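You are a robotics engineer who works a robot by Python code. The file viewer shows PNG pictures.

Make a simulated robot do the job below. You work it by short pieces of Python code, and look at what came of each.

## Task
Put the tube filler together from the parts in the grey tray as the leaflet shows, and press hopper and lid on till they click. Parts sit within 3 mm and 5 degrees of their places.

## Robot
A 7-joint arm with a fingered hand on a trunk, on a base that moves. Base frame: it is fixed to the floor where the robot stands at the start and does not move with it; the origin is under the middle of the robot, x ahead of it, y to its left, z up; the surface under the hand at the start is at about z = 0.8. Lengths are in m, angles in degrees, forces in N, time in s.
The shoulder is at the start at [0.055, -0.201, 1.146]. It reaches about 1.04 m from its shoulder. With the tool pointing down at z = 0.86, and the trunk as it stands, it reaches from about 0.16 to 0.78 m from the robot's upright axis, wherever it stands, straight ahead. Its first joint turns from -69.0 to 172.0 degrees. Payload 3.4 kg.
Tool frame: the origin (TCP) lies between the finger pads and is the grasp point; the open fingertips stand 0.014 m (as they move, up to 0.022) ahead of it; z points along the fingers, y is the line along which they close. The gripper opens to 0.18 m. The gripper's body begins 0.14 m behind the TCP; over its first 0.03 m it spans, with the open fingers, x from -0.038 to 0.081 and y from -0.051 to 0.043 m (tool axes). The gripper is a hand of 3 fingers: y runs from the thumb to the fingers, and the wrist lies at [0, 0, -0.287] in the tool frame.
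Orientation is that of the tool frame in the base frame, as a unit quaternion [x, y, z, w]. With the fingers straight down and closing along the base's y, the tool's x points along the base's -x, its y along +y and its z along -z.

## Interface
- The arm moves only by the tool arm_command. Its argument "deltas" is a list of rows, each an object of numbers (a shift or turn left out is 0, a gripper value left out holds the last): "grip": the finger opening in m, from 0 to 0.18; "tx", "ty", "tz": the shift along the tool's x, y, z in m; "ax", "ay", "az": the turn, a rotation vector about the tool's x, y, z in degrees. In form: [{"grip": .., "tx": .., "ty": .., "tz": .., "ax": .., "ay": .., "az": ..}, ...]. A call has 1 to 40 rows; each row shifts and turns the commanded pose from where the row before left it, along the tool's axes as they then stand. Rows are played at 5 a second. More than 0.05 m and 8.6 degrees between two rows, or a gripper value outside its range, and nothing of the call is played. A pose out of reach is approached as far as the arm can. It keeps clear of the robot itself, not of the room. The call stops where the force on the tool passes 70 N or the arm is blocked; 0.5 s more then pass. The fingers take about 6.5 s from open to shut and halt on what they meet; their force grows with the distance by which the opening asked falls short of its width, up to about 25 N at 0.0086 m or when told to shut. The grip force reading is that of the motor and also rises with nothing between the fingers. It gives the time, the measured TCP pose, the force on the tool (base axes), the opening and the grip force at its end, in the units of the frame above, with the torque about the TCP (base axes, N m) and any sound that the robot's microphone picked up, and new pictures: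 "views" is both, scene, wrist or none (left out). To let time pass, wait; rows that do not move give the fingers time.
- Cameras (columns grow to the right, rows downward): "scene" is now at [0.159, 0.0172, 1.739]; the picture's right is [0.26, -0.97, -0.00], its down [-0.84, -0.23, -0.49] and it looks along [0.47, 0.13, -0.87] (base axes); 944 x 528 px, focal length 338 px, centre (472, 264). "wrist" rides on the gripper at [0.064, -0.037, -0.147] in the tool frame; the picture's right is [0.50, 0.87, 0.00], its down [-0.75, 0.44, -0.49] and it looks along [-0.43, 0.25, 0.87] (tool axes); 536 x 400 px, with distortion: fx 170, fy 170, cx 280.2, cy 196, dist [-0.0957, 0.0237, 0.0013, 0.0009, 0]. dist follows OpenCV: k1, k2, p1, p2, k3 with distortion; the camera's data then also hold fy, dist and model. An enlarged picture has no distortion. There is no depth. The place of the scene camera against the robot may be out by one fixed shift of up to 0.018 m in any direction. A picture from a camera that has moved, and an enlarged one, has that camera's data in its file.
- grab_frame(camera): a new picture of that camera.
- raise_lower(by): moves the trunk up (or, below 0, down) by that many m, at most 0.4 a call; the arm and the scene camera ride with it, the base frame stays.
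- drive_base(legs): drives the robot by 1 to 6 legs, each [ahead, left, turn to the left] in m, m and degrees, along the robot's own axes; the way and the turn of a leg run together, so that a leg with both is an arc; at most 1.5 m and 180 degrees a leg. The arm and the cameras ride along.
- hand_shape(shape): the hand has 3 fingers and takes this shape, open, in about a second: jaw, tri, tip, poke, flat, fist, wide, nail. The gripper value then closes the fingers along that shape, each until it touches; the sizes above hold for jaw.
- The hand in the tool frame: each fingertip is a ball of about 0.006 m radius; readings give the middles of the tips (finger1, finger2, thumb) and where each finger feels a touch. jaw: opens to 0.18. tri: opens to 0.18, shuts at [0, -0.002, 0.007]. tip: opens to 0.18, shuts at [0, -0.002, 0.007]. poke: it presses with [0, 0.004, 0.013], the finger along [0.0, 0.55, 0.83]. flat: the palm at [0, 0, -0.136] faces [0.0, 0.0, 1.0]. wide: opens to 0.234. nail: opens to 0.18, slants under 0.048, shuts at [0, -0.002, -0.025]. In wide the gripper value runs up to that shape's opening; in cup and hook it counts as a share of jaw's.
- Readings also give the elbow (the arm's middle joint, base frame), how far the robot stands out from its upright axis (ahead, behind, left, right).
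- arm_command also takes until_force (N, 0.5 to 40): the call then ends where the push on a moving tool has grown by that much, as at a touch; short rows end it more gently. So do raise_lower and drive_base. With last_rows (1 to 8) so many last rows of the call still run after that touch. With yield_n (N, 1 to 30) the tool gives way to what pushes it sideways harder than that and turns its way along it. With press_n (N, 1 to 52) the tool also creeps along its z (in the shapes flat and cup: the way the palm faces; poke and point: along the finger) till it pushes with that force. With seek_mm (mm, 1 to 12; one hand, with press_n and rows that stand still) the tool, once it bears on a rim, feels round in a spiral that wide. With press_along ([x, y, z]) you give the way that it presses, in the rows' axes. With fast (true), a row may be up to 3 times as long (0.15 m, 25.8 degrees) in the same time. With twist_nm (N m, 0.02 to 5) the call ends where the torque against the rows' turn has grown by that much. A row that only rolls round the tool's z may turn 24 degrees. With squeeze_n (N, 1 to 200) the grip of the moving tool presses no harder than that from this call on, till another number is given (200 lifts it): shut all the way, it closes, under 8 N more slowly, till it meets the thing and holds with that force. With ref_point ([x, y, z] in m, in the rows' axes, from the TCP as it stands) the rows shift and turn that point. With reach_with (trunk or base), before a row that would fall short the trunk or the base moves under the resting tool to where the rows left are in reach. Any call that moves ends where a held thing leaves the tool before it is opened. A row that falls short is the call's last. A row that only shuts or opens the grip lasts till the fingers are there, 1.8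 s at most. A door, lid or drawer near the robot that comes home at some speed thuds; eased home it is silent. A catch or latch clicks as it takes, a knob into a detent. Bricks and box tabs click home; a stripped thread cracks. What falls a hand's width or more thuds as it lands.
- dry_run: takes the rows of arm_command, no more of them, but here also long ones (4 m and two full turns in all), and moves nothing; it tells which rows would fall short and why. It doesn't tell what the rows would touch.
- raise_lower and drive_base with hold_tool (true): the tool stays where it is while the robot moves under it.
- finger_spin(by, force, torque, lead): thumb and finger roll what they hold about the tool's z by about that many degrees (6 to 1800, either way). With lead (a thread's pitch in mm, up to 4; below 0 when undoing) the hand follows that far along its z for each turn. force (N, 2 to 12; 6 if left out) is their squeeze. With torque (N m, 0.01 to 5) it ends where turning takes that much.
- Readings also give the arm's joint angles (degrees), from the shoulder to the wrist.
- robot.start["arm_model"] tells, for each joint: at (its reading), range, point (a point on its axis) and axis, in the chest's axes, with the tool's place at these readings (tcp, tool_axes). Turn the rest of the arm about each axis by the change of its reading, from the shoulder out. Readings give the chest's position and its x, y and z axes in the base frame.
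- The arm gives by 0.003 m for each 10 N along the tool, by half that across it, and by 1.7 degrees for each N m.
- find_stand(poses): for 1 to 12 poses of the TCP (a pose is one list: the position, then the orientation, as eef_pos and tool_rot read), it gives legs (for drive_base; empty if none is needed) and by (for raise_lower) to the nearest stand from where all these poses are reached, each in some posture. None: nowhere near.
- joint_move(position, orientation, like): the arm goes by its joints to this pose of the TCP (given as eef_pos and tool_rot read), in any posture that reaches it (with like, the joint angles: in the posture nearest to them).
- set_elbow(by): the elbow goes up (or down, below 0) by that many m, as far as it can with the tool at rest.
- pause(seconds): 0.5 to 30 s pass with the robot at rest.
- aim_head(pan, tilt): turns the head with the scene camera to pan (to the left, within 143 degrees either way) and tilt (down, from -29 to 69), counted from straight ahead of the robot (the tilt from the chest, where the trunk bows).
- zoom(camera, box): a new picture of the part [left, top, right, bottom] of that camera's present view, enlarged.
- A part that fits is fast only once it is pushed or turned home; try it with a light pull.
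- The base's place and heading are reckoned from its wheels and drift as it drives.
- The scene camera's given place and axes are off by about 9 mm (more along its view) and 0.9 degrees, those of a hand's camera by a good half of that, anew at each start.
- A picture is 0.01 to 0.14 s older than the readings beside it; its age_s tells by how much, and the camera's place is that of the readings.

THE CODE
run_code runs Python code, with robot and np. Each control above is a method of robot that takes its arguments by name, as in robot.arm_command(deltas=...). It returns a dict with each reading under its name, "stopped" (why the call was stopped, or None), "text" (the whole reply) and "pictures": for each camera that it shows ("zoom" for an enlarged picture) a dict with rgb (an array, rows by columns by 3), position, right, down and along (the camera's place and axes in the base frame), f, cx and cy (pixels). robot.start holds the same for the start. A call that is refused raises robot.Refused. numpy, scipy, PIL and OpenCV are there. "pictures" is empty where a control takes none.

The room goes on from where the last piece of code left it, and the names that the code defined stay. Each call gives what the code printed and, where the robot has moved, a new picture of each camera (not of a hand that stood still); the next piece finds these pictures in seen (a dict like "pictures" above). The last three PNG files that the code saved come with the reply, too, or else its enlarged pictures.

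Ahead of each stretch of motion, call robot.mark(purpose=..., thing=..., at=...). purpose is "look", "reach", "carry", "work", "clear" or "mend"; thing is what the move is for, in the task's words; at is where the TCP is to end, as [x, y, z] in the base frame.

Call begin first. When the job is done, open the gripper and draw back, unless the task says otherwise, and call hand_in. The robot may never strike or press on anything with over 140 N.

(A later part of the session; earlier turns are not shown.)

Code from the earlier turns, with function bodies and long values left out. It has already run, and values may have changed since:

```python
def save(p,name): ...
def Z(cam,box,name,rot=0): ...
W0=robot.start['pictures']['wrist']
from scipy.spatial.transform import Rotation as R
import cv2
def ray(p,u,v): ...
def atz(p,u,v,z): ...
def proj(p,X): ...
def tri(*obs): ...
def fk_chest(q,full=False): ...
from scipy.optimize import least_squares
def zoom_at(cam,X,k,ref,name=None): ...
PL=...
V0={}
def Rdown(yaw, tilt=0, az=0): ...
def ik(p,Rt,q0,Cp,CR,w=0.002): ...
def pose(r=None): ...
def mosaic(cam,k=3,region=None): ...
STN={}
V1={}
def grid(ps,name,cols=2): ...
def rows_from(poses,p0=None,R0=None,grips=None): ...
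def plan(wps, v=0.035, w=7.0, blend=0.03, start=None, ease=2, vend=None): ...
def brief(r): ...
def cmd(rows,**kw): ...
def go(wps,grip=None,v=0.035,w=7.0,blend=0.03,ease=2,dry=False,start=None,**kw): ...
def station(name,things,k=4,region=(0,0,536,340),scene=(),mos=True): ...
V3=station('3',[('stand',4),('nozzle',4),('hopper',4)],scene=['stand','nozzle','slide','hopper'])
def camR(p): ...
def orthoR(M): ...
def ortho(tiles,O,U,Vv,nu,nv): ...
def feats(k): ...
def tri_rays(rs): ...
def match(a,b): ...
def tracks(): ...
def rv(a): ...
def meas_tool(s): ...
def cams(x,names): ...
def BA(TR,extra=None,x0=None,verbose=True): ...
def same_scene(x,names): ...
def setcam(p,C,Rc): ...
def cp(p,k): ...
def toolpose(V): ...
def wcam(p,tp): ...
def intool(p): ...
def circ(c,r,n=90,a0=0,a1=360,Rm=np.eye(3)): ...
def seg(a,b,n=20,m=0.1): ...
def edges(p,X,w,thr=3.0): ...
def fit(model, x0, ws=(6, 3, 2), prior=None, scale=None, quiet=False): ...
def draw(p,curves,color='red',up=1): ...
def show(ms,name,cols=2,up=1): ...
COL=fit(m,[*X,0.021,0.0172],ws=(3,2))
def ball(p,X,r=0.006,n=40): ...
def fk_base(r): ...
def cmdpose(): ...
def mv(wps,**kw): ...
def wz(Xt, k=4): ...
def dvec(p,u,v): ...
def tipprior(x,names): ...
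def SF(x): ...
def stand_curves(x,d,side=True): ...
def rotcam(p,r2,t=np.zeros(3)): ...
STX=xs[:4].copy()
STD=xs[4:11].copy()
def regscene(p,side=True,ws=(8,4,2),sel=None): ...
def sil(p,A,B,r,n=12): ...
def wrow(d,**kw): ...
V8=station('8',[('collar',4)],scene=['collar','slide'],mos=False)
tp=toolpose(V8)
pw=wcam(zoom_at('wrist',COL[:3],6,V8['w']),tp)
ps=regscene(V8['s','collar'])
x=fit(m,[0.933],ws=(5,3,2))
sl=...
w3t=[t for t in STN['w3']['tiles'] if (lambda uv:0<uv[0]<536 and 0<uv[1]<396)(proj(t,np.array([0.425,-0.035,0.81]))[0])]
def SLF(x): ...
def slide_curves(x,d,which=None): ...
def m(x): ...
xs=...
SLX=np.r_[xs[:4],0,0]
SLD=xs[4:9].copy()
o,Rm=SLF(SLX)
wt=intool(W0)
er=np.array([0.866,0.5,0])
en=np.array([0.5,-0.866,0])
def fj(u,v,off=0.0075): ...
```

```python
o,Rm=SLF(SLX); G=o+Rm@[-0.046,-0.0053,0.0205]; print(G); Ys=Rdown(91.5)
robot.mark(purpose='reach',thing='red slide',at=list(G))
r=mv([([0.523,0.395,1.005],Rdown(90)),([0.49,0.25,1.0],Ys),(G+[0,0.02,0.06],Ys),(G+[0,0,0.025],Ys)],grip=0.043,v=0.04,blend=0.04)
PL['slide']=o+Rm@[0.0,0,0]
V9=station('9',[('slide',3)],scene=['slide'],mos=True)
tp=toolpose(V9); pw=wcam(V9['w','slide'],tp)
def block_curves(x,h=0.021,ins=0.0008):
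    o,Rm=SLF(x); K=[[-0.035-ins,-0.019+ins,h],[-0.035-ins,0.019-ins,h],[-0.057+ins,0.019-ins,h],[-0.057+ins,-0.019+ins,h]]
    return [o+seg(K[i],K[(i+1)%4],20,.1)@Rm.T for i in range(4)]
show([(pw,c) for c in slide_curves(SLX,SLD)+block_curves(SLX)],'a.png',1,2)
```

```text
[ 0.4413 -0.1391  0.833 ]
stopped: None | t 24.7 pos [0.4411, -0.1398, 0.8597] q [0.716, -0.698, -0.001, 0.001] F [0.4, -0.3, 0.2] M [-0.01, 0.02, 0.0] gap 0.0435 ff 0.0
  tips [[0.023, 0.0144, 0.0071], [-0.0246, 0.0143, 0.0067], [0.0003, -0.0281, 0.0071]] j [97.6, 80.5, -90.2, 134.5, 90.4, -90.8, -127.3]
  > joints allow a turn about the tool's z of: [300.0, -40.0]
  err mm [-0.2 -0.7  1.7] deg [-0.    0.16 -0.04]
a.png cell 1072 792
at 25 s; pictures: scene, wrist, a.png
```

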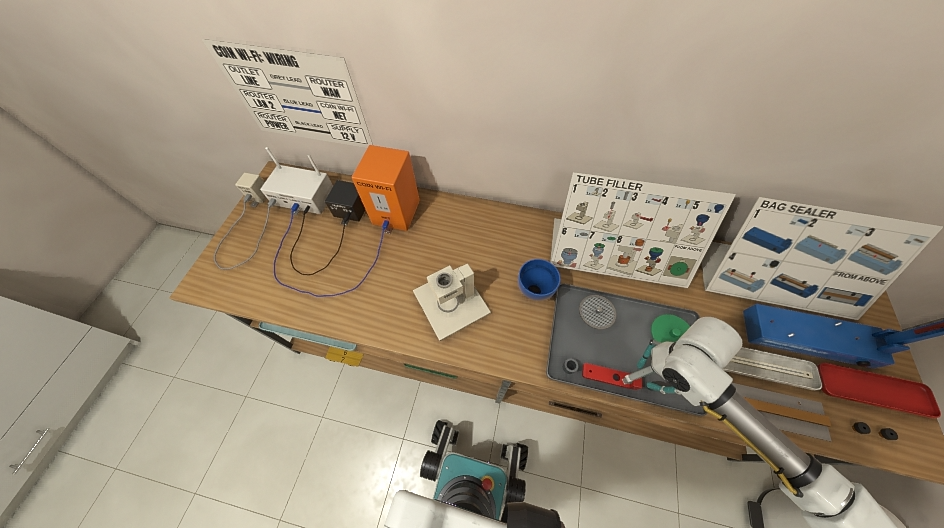

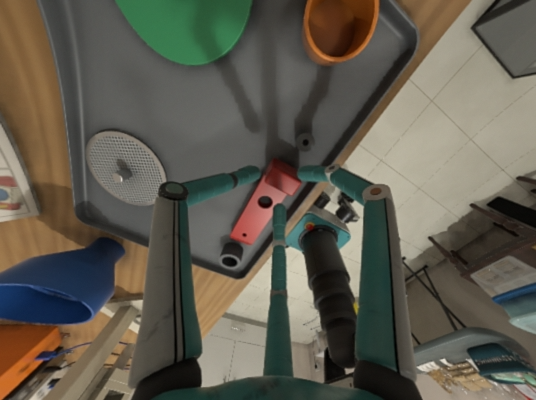

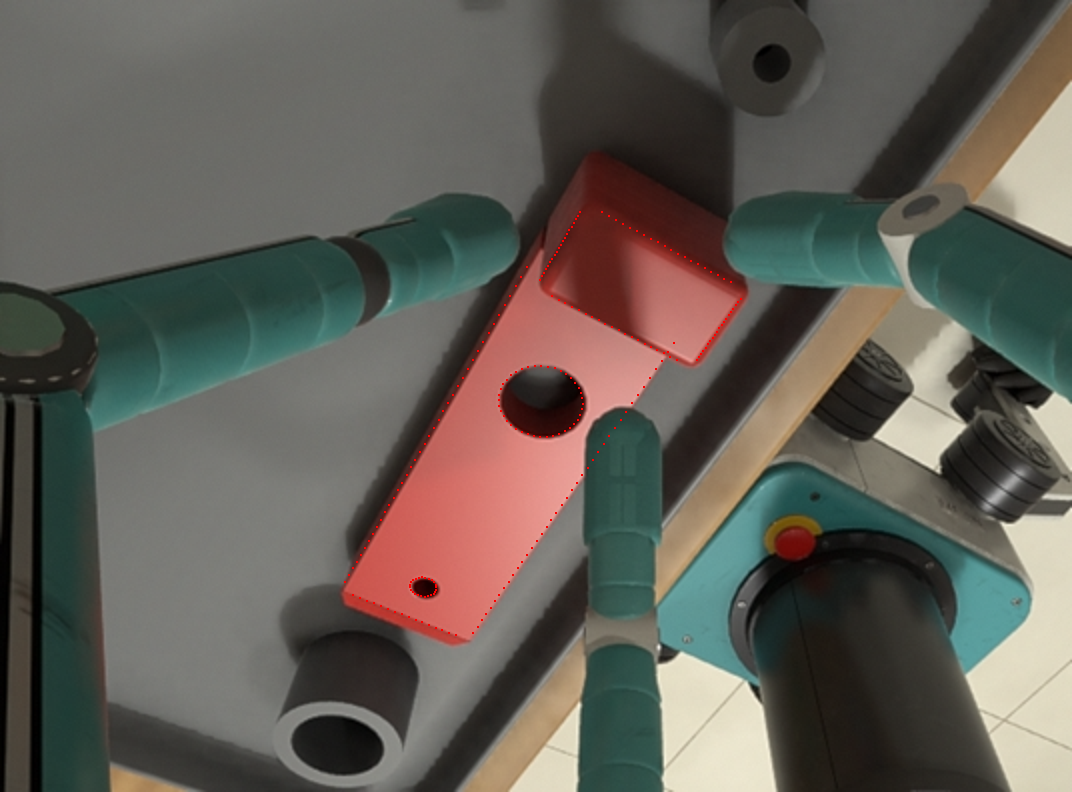

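```python
for n in ('hopper','sieve','stand'): V9['s',n]=zoom_at('scene',np.array(PL[n]),6,V9['s'])
r=mv([(G,Ys)],v=0.012,ease=1)
r=cmd([dict(grip=0.0)],squeeze_n=16)
tp=pose(); p=wz([-0.05,0.005,0.015],3)
def pose2x(o,Rm): return np.r_[o,R.from_matrix(Rm).as_euler('ZYX')]
def slide_in_tool(p,x0,ws=(6,3,2),which=None):
    edges(p,circ([0,0,0.01],0.02),2); o0,R0=SLF(x0)
    f=lambda x:pose2x(o0+x[:3],R0@rv(x[3:6]))
    x=fit(lambda x:[(p,c) for c in slide_curves(f(x),SLD,which)],np.zeros(6),ws=ws,scale=[.001]*3+[.01]*3,prior=lambda x:x/np.array([.005]*3+[.06]*3))
    return f(x)
x0=pose2x(tp[1].T@(o-tp[0]),tp[1].T@Rm); SLT=slide_in_tool(p,x0)
print(x0[:3],np.degrees(x0[3:]));print(SLT[:3],np.degrees(SLT[3:]))
show([(p,c) for c in slide_curves(SLT,SLD)+block_curves(SLT)],'a.png',1,2)
```

```text
stopped: None | t 25.9 pos [0.4418, -0.1381, 0.8322] q [0.716, -0.698, 0.0, -0.001] F [0.1, 0.0, 0.4] M [0.0, 0.03, -0.02] gap 0.0435 ff 0.0
  tips [[0.023, 0.0144, 0.0071], [-0.0246, 0.0143, 0.0067], [0.0003, -0.0281, 0.0071]] j [94.5, 80.6, -91.7, 134.5, 86.6, -87.5, -127.3]
  > joints allow a turn about the tool's z of: [300.0, -40.0]
  err mm [ 0.5  1.  -0.8] deg [ 0.08 -0.08 -0.04]
stopped: None | t 27.5 pos [0.4418, -0.1381, 0.8322] q [0.715, -0.699, -0.001, -0.001] F [0.1, -0.6, 0.2] M [0.02, 0.07, -0.01] gap 0.02 ff 15.8
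  tips [[0.0134, 0.0051, 0.0075], [-0.0157, 0.0056, 0.0075], [0.0001, -0.0116, 0.005]] j [94.5, 80.6, -91.7, 134.5, 86.6, -87.5, -127.4]
  > mean force: [0.07, -0.03, 0.26]
  > touch: [[0.0092, 0.0045, 0.0069], [-0.0116, 0.0059, 0.0069], [-0.0004, -0.0071, 0.0044]]
  > joints allow a turn about the tool's z of: [300.0, -40.0]
   med px [0.6, 1.8, 0.9, 0.0, 0.0]
[-0.0449  0.006   0.0199] [ 179.8085   -0.1621 -179.9976]
[-0.0451  0.0084  0.0204] [-178.8496    2.4539  175.9315]
a.png cell 1072 792
at 28 s; pictures: scene, wrist, a.png
```

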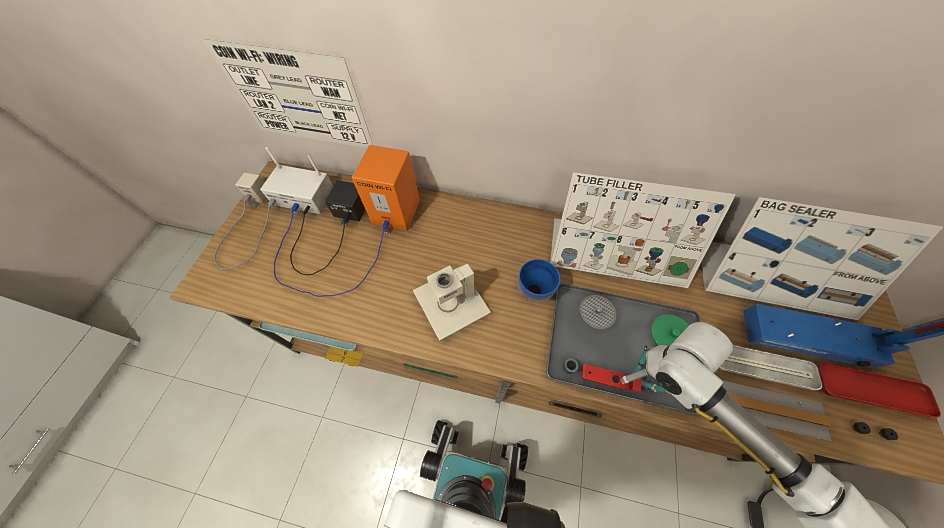

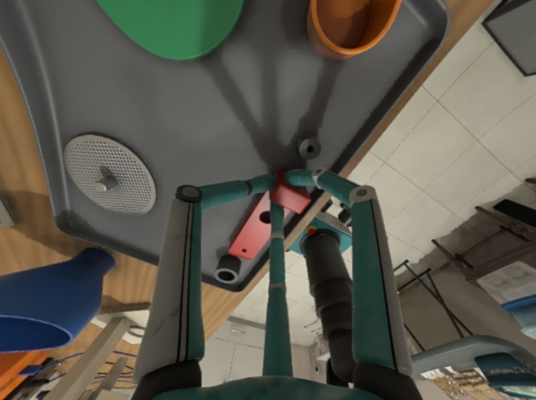

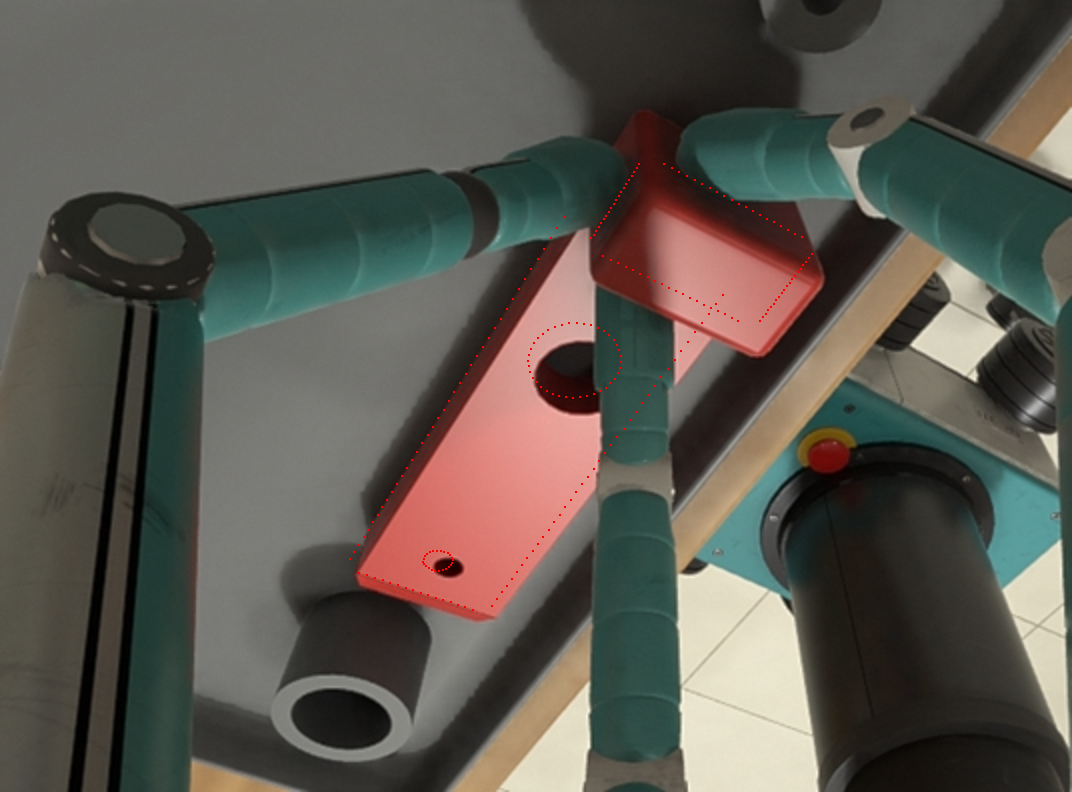

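```python
def pnp(p,P,uv,x0):
    o0,R0=SLF(x0); f=lambda x:pose2x(o0+x[:3],R0@rv(x[3:6]))
    s=least_squares(lambda x:(proj(p,o0+x[:3]+np.array(P)@(R0@rv(x[3:])).T)-np.array(uv)).ravel(),np.zeros(6)); print('pnp',np.abs(s.fun).max()); return f(s.x)
SP=[[0.068,0,0],[0,0,0],[0.08,-0.019,0],[0.08,0.019,0],[-0.0358,-0.018,0.0215],[-0.0358,0.018,0.0215],[-0.0562,0.018,0.0215],[-0.0562,-0.018,0.0215]]
x1=pnp(p,SP,np.array([(447,567),(581,377),(358,571),(497,616),(596,272),(762,353),(819,277),(657,187)])/2,x0)
print(x1[:3],np.degrees(x1[3:]))
SLT=slide_in_tool(p,x1,ws=(2,1.5));print(SLT[:3],np.degrees(SLT[3:]))
show([(p,c) for c in slide_curves(SLT,SLD)+block_curves(SLT)],'a.png',1,2)
```

```text
pnp 1.9393923714470134
[-0.0497  0.0128  0.0232] [-178.4509    1.4237  176.5204]
   med px [0.5, 0.2, 0.0, 0.0, 0.3]
[-0.049   0.0119  0.0208] [-179.1699    0.2891  176.5163]
a.png cell 1072 792
at 28 s; pictures: a.png
```

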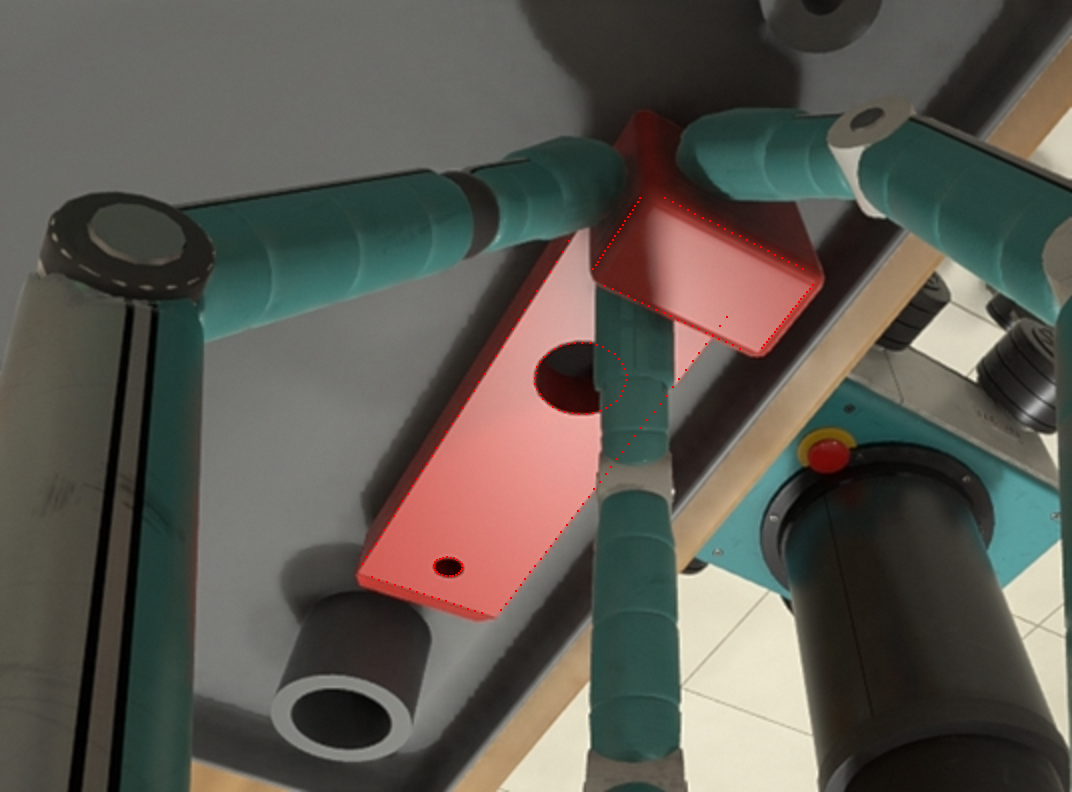

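```python
so,sR=SF(STX)
def slide_target(s,dz=0,dy=0):
    # big-hole centre s before the bore axis; bar top 0.8 mm under the slot roof
    return so+sR@[-s,dy,STD[4]-0.0008+dz],sR
def tool_for(obj,X):
    ot,Rt=SLF(X); Rm=obj[1]@Rt.T; return obj[0]-Rm@ot,Rm
robot.mark(purpose='carry',thing='red slide',at=list(tool_for(slide_target(0.04),SLT)[0]))
r=mv([(pose()[0]+[0,0,0.05],Ys)],v=0.016,ease=1)
p=wz([-0.05,0.005,0.015],3)
SLT2=slide_in_tool(p,SLT,ws=(5,3,1.5));print(SLT2[:3],np.degrees(SLT2[3:]))
show([(p,c) for c in slide_curves(SLT2,SLD)+block_curves(SLT2)],'a.png',1,2)
```

```text
(cmd-meas [-1.3 -1.   1.3] 0.25 )
stopped: None | t 29.3 pos [0.4425, -0.1379, 0.8828] q [0.715, -0.699, 0.001, -0.001] F [-0.3, 0.0, -0.8] M [-0.01, -0.04, 0.01] gap 0.0205 ff 16.3
  tips [[0.0141, 0.007, 0.0069], [-0.0157, 0.008, 0.0069], [0.0009, -0.0106, 0.0037]] j [98.4, 80.4, -86.8, 134.5, 93.1, -93.3, -127.1]
  > touch: [[0.0105, 0.0075, 0.0072], [-0.0116, 0.008, 0.0069], [0.0, -0.006, 0.0052]]
  > joints allow a turn about the tool's z of: [300.0, -40.0]
  err mm [0.7 0.2 0.6] deg [ 0.   -0.16 -0.2 ]
   med px [0.5, 1.5, 0.5, 0.1, 0.2]
[-0.0495  0.0141  0.0234] [-179.4373    2.0898  173.3542]
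a.png cell 1072 792
at 29 s; pictures: scene, wrist, a.png
```

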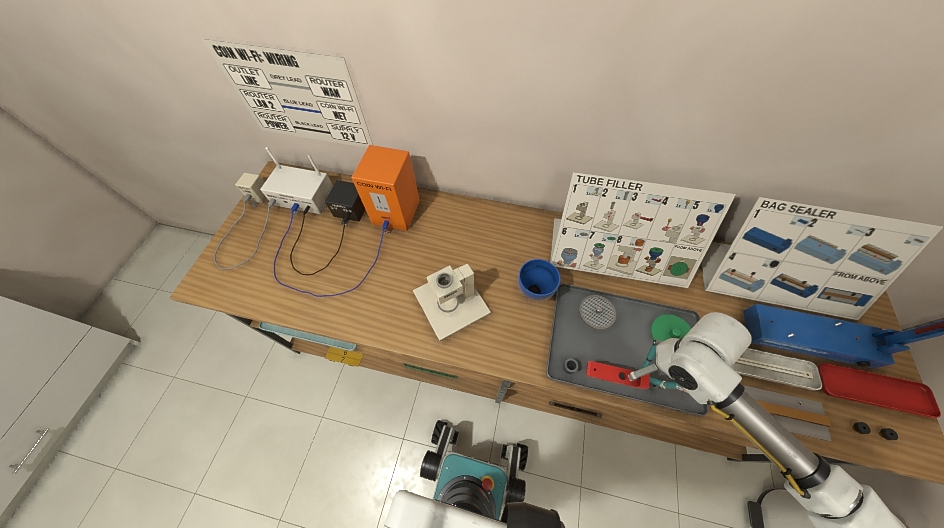

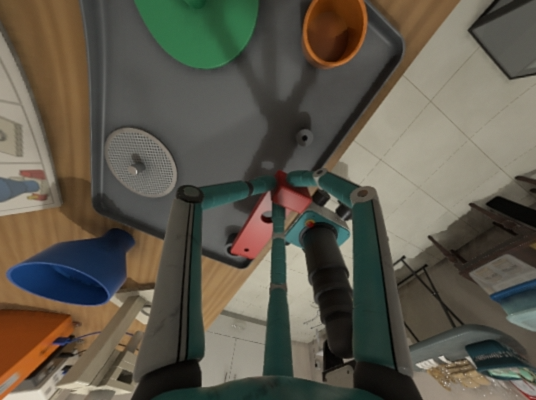

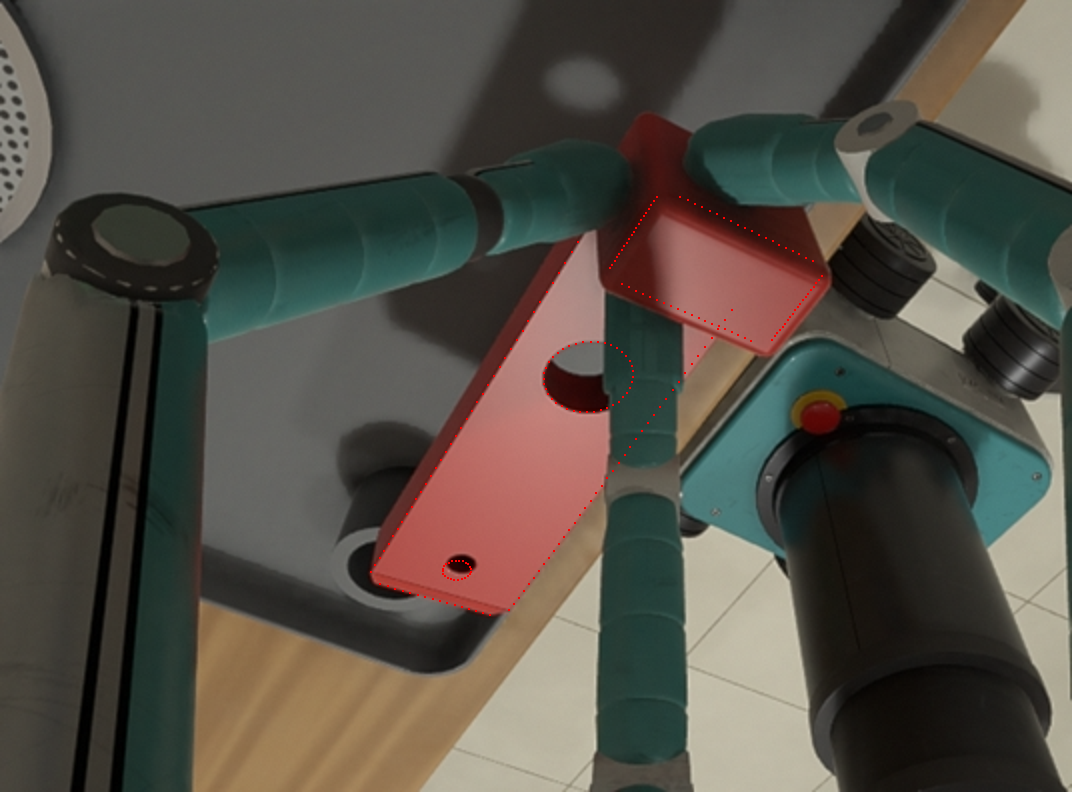

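```python
PL['slide']=pose()[0]+pose()[1]@[-0.06,0.012,0.02]
V10=station('10',[],scene=['slide','collar'],mos=False); tp=toolpose(V10)
q=regscene(V10['s','collar']); ps=setcam(V10['s','slide'],q['position'],camR(q))
def to_tool(p,tp): return setcam(p,tp[1].T@(p['position']-tp[0]),tp[1].T@camR(p))
pst=to_tool(ps,tp)
x1=pnp(p,SP,np.array([(459,564),(590,376),(372,567),(513,609),(605,274),(768,351),(827,274),(668,187)])/2,SLT);print(x1[:3],np.degrees(x1[3:]))
def slide_fit2(pws,pst,x0,ws=(2,1.5),whichs=None,whichw=None):
    for q in pws+[pst]: edges(q,circ([0,0,0.01],0.02),2)
    o0,R0=SLF(x0); f=lambda x:pose2x(o0+x[:3],R0@rv(x[3:6]))
    y=fit(lambda y:[(z,c) for z in [rotcam(pst,y)] for c in slide_curves(x0,SLD,whichs)],[0,0],ws=(5,3),quiet=True)
    m=lambda x:[(q,c) for q in pws for c in slide_curves(f(x),SLD,whichw)]+[(z,c) for z in [rotcam(pst,x[6:8])] for c in slide_curves(f(x),SLD,whichs)]
    x=fit(m,np.r_[np.zeros(6),y],ws=ws,scale=[.001]*3+[.01]*3+[.001]*2,prior=lambda x:x/np.array([.005]*3+[.06]*3+[.001]*2)); print('scene extra',x[6:]*1e3)
    return f(x),m(x)
SLT2,ms=slide_fit2([p],pst,x1);print(SLT2[:3],np.degrees(SLT2[3:]))
show(ms+[(p,c) for c in block_curves(SLT2)],'b.png',1,2)
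```

```text
scene rot [-0.6725  2.3253]
pnp 2.54019775587534
[-0.0493  0.015   0.025 ] [-179.1687    0.9021  175.8424]
   med px [1.0, 0.2, 0.2, 0.2, 0.9, 0.8, 0.3, 1.1, 1.4, None]
scene extra [-1.0241 -0.8787]
[-0.05    0.0147  0.0248] [-179.4682    0.8055  175.6895]
b.png cell 1888 1056
at 29 s; pictures: none, as the robot has not moved
```

View /workdir/runs/start0/b.png

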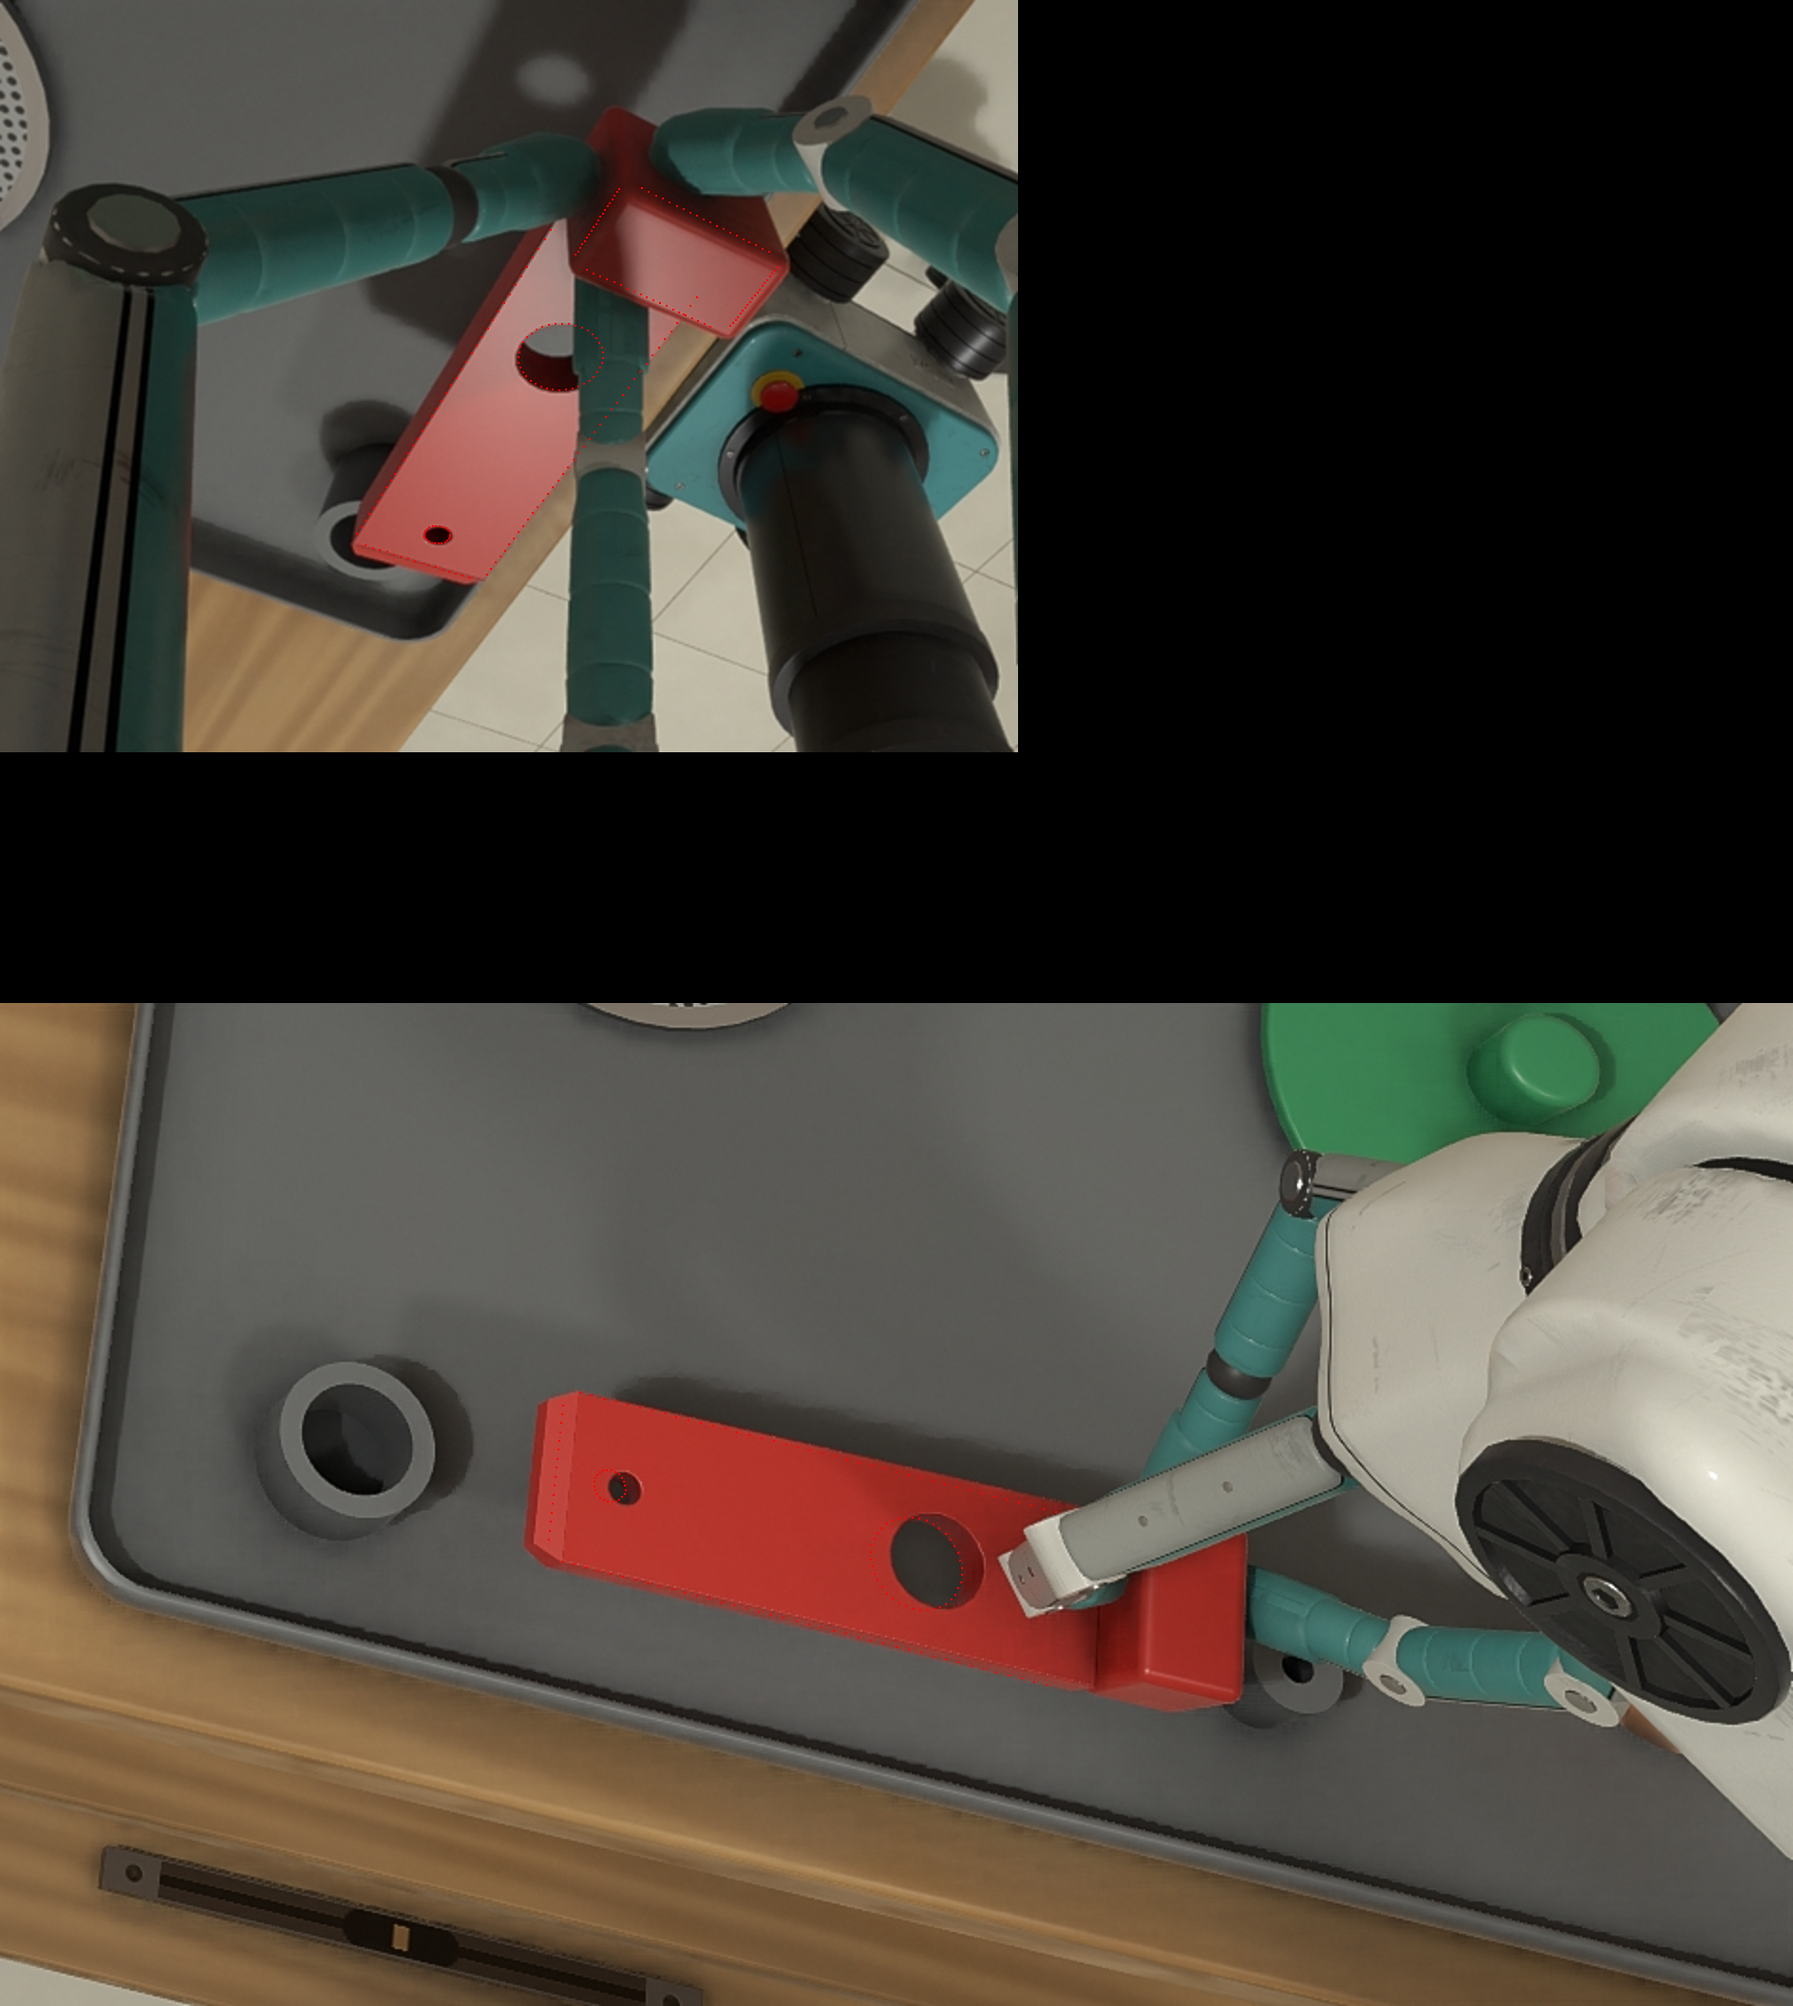

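```python
def pnp2(obs,x0):
    o0,R0=SLF(x0); f=lambda x:pose2x(o0+x[:3],R0@rv(x[3:6]))
    s=least_squares(lambda x:np.concatenate([(proj(p,o0+x[:3]+np.array(P)@(R0@rv(x[3:])).T)-np.array(uv)).ravel() for p,P,uv in obs]),np.zeros(6)); print('pnp',s.fun.round(1)); return f(s.x)
x1=pnp2([(p,SP,np.array([(459,564),(590,376),(372,567),(513,609),(605,274),(768,351),(827,274),(668,187)])/2),(pst,[SP[i] for i in (0,1,2,3,5,6)],[(328.8,255.2),(493.3,293.6),(304,204.4),(295.6,296.2),(604,352),(652,362.6)])],SLT)
print(x1[:3],np.degrees(x1[3:]))
SLT2,ms=slide_fit2([p],pst,x1);print(SLT2[:3],np.degrees(SLT2[3:]))
P10=p
A=tool_for(slide_target(0.175),SLT2); B=tool_for(slide_target(0.132),SLT2); print(A[0],B[0])
r=mv([([0.43,-0.05,0.94],Ys),A,B],v=0.035,w=5,blend=0.04)
p=wz([-0.05,0.005,0.015],3)
PL['slot']=so+sR@[-0.05,0,-0.023]
V11=station('11',[('slot',5)],scene=['slot'],mos=False); tp=toolpose(V11)
q=intool(V11['w','slot'])
show([(z,c) for z in (p,q) for c in slide_curves(SLT2,SLD)+[(c-tp[0])@tp[1] for c in stand_curves(STX,STD)]],'a.png',1,2)
save(V11['s','slot'],'b.png')
```

```text
pnp [ 1.9 -1.3  1.3 -0.7  0.1  0.2 -1.1  0.9 -2.9  1.3 -0.1  0.6  2.3 -0.7 -5.  -0.   1.1  0.5  0.1  0.7  1.4  0.3  1.7 -2.2 -3.2  1.6  0.8  3.4]
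[-0.0464  0.0134  0.0207] [179.9808  -0.6347 176.1948]
   med px [0.5, 0.3, 0.2, 0.0, 0.2, 0.3, 0.2, 0.2, 0.0, 0.0]
scene extra [-0.0406 -0.8784]
[-0.0475  0.0134  0.0203] [179.8621  -1.2233 173.3093]
[0.3775 0.2347 0.9621] [0.408  0.265  0.9621]
stopped: None | t 33.1 pos [0.409, 0.2651, 0.9626] q [-0.38, 0.923, 0.057, -0.013] F [0.3, 0.7, 0.1] M [-0.02, 0.03, -0.02] gap 0.0191 ff 15.9
  tips [[0.0134, 0.0066, 0.0072], [-0.0157, 0.008, 0.0069], [-0.0001, -0.0097, 0.0061]] j [112.1, 26.0, -86.0, 127.3, 109.9, -84.0, -33.0]
  > touch: [[0.0093, 0.0074, 0.0071], [-0.0123, 0.0083, 0.0067], [-0.0004, -0.0058, 0.0057]]
  > joints allow a turn about the tool's z of: [250.0, -140.0]
  err mm [1.  0.1 0.5] deg [-0.12  0.01  0.15]
a.png cell 1072 792
at 33 s; pictures: scene, wrist, a.png, b.png
```

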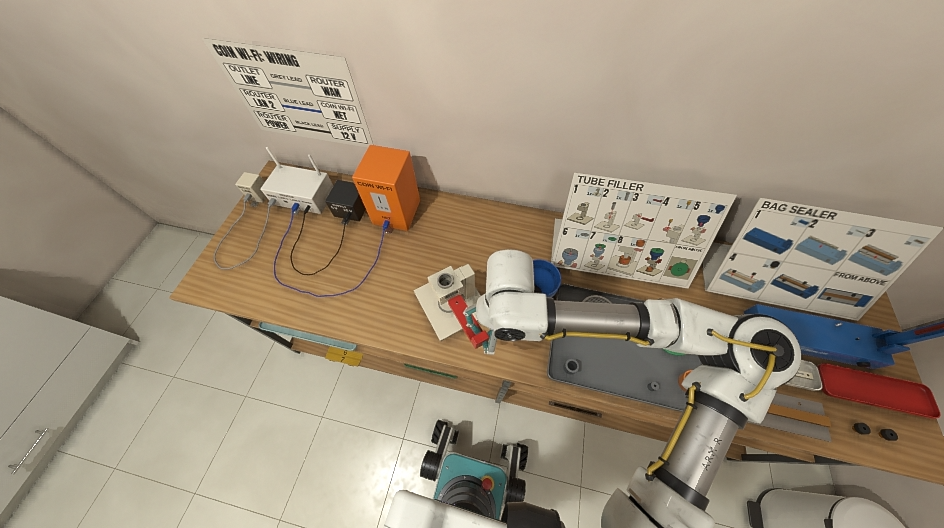

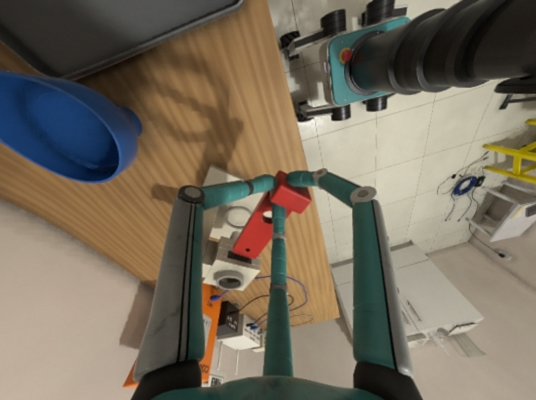

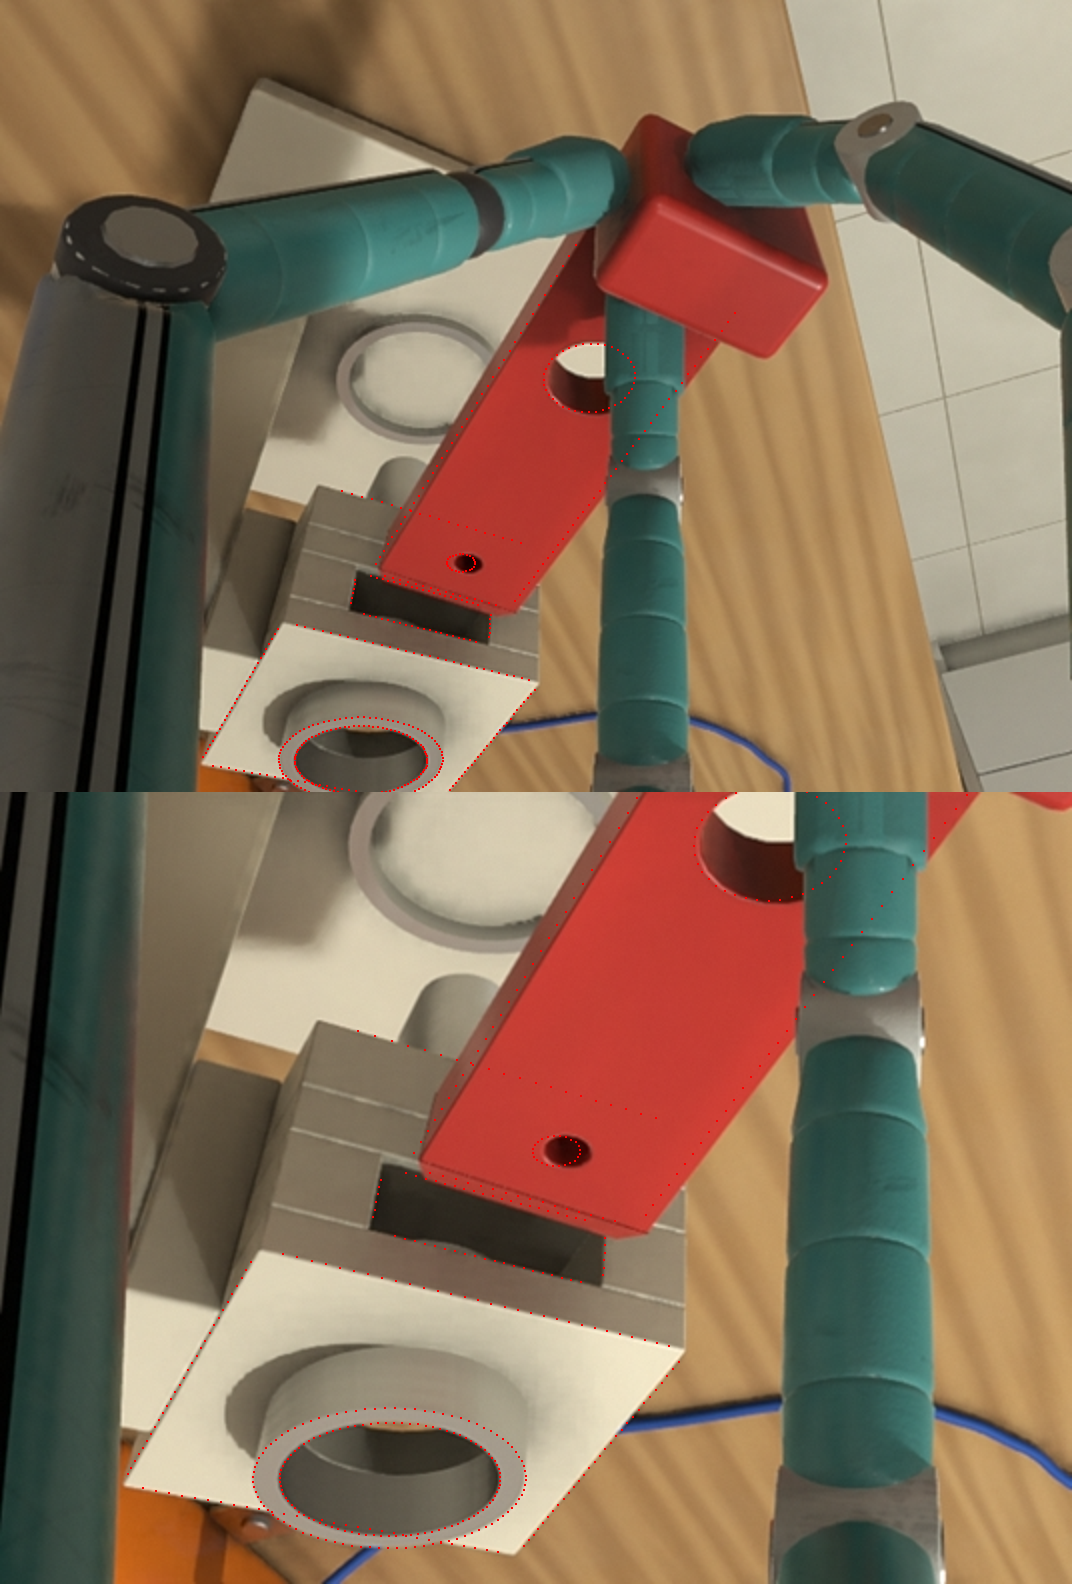

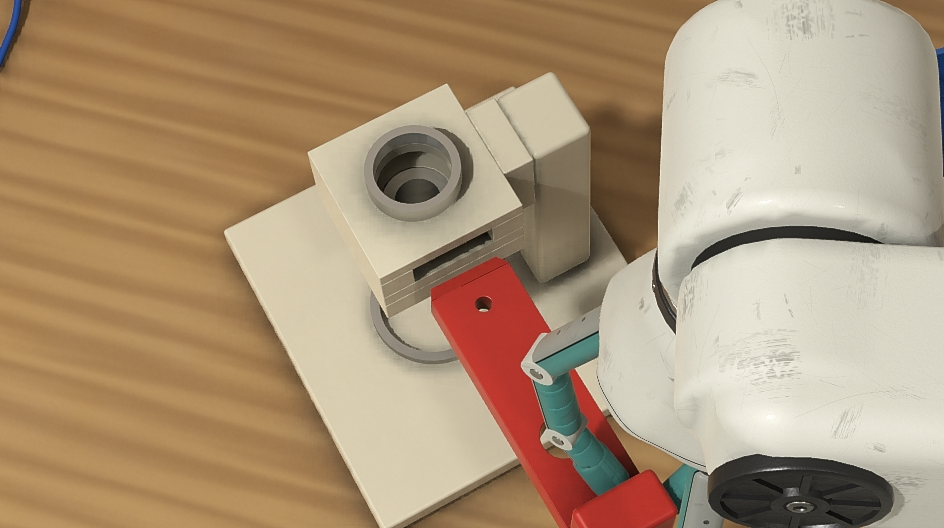

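```python
def regwrist(p,tp,side=True,sel=None,ws=(4,2,1.5)):
    q=wcam(p,tp); edges(q,circ(COL[:3],0.02),2); cs=stand_curves(STX,STD,side)
    if sel is not None: cs=[cs[i] for i in sel]
    f=lambda x:(tp[0]+x[:3],rv(x[3:])@tp[1])
    x=fit(lambda x:[(z,c) for z in [wcam(q,f(x))] for c in cs],np.zeros(6),ws=ws,prior=lambda x:x/np.array([.0005]*3+[.002]*3),quiet=True); print('wrist reg',x*1e3)
    return f(x)
def reg_at(X,V,ref):
    return setcam(zoom_at('scene',np.array(X),6,V['s']),ref['position'],camR(ref))
tp=regwrist(V11['w','slot'],toolpose(V11)); ps=regscene(V11['s','slot'])
ps2=reg_at(so+sR@[-0.11,0,-0.02],V11,ps)
SLT3,ms=slide_fit2([p,q],to_tool(ps2,tp),SLT2,ws=(4,3,2,1.5));print(SLT3[:3],np.degrees(SLT3[3:]))
def slide_rel(X,tp):
    ot,Rt=SLF(X); o=sR.T@(tp[0]+tp[1]@ot-so); Rm=sR.T@tp[1]@Rt
    print('big hole',(o*1e3).round(1),'cham',((o+Rm@[0.08,0,0])*1e3).round(1),'yaw pitch roll',R.from_matrix(Rm).as_euler('ZYX',degrees=True).round(2),'want z',round((STD[4]-0.0008)*1e3,1))
slide_rel(SLT3,tp)
show([x for x in ms if x[0]['rgb'] is not p['rgb']],'a.png',2,1)
```

```text
wrist reg [-0.2987  0.0006  0.1989  0.9706  1.2702  0.0574]
scene rot [ 0.2608 -0.2809]
   med px [0.5, 0.3, 0.0, 0.3, 0.3, 0.3, 0.6, 0.3, 0.0, 0.3, 0.6, 0.3, 0.2, 0.2, 0.4]
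scene extra [ 0.5877 -1.3945]
[-0.0479  0.0145  0.0212] [179.1565  -1.6165 176.727 ]
big hole [-131.     0.2  -18.5] cham [-51.    1.3 -19.1] yaw pitch roll [0.81 0.42 3.47] want z -18.5
a.png cell 944 528
at 33 s; pictures: a.png
```

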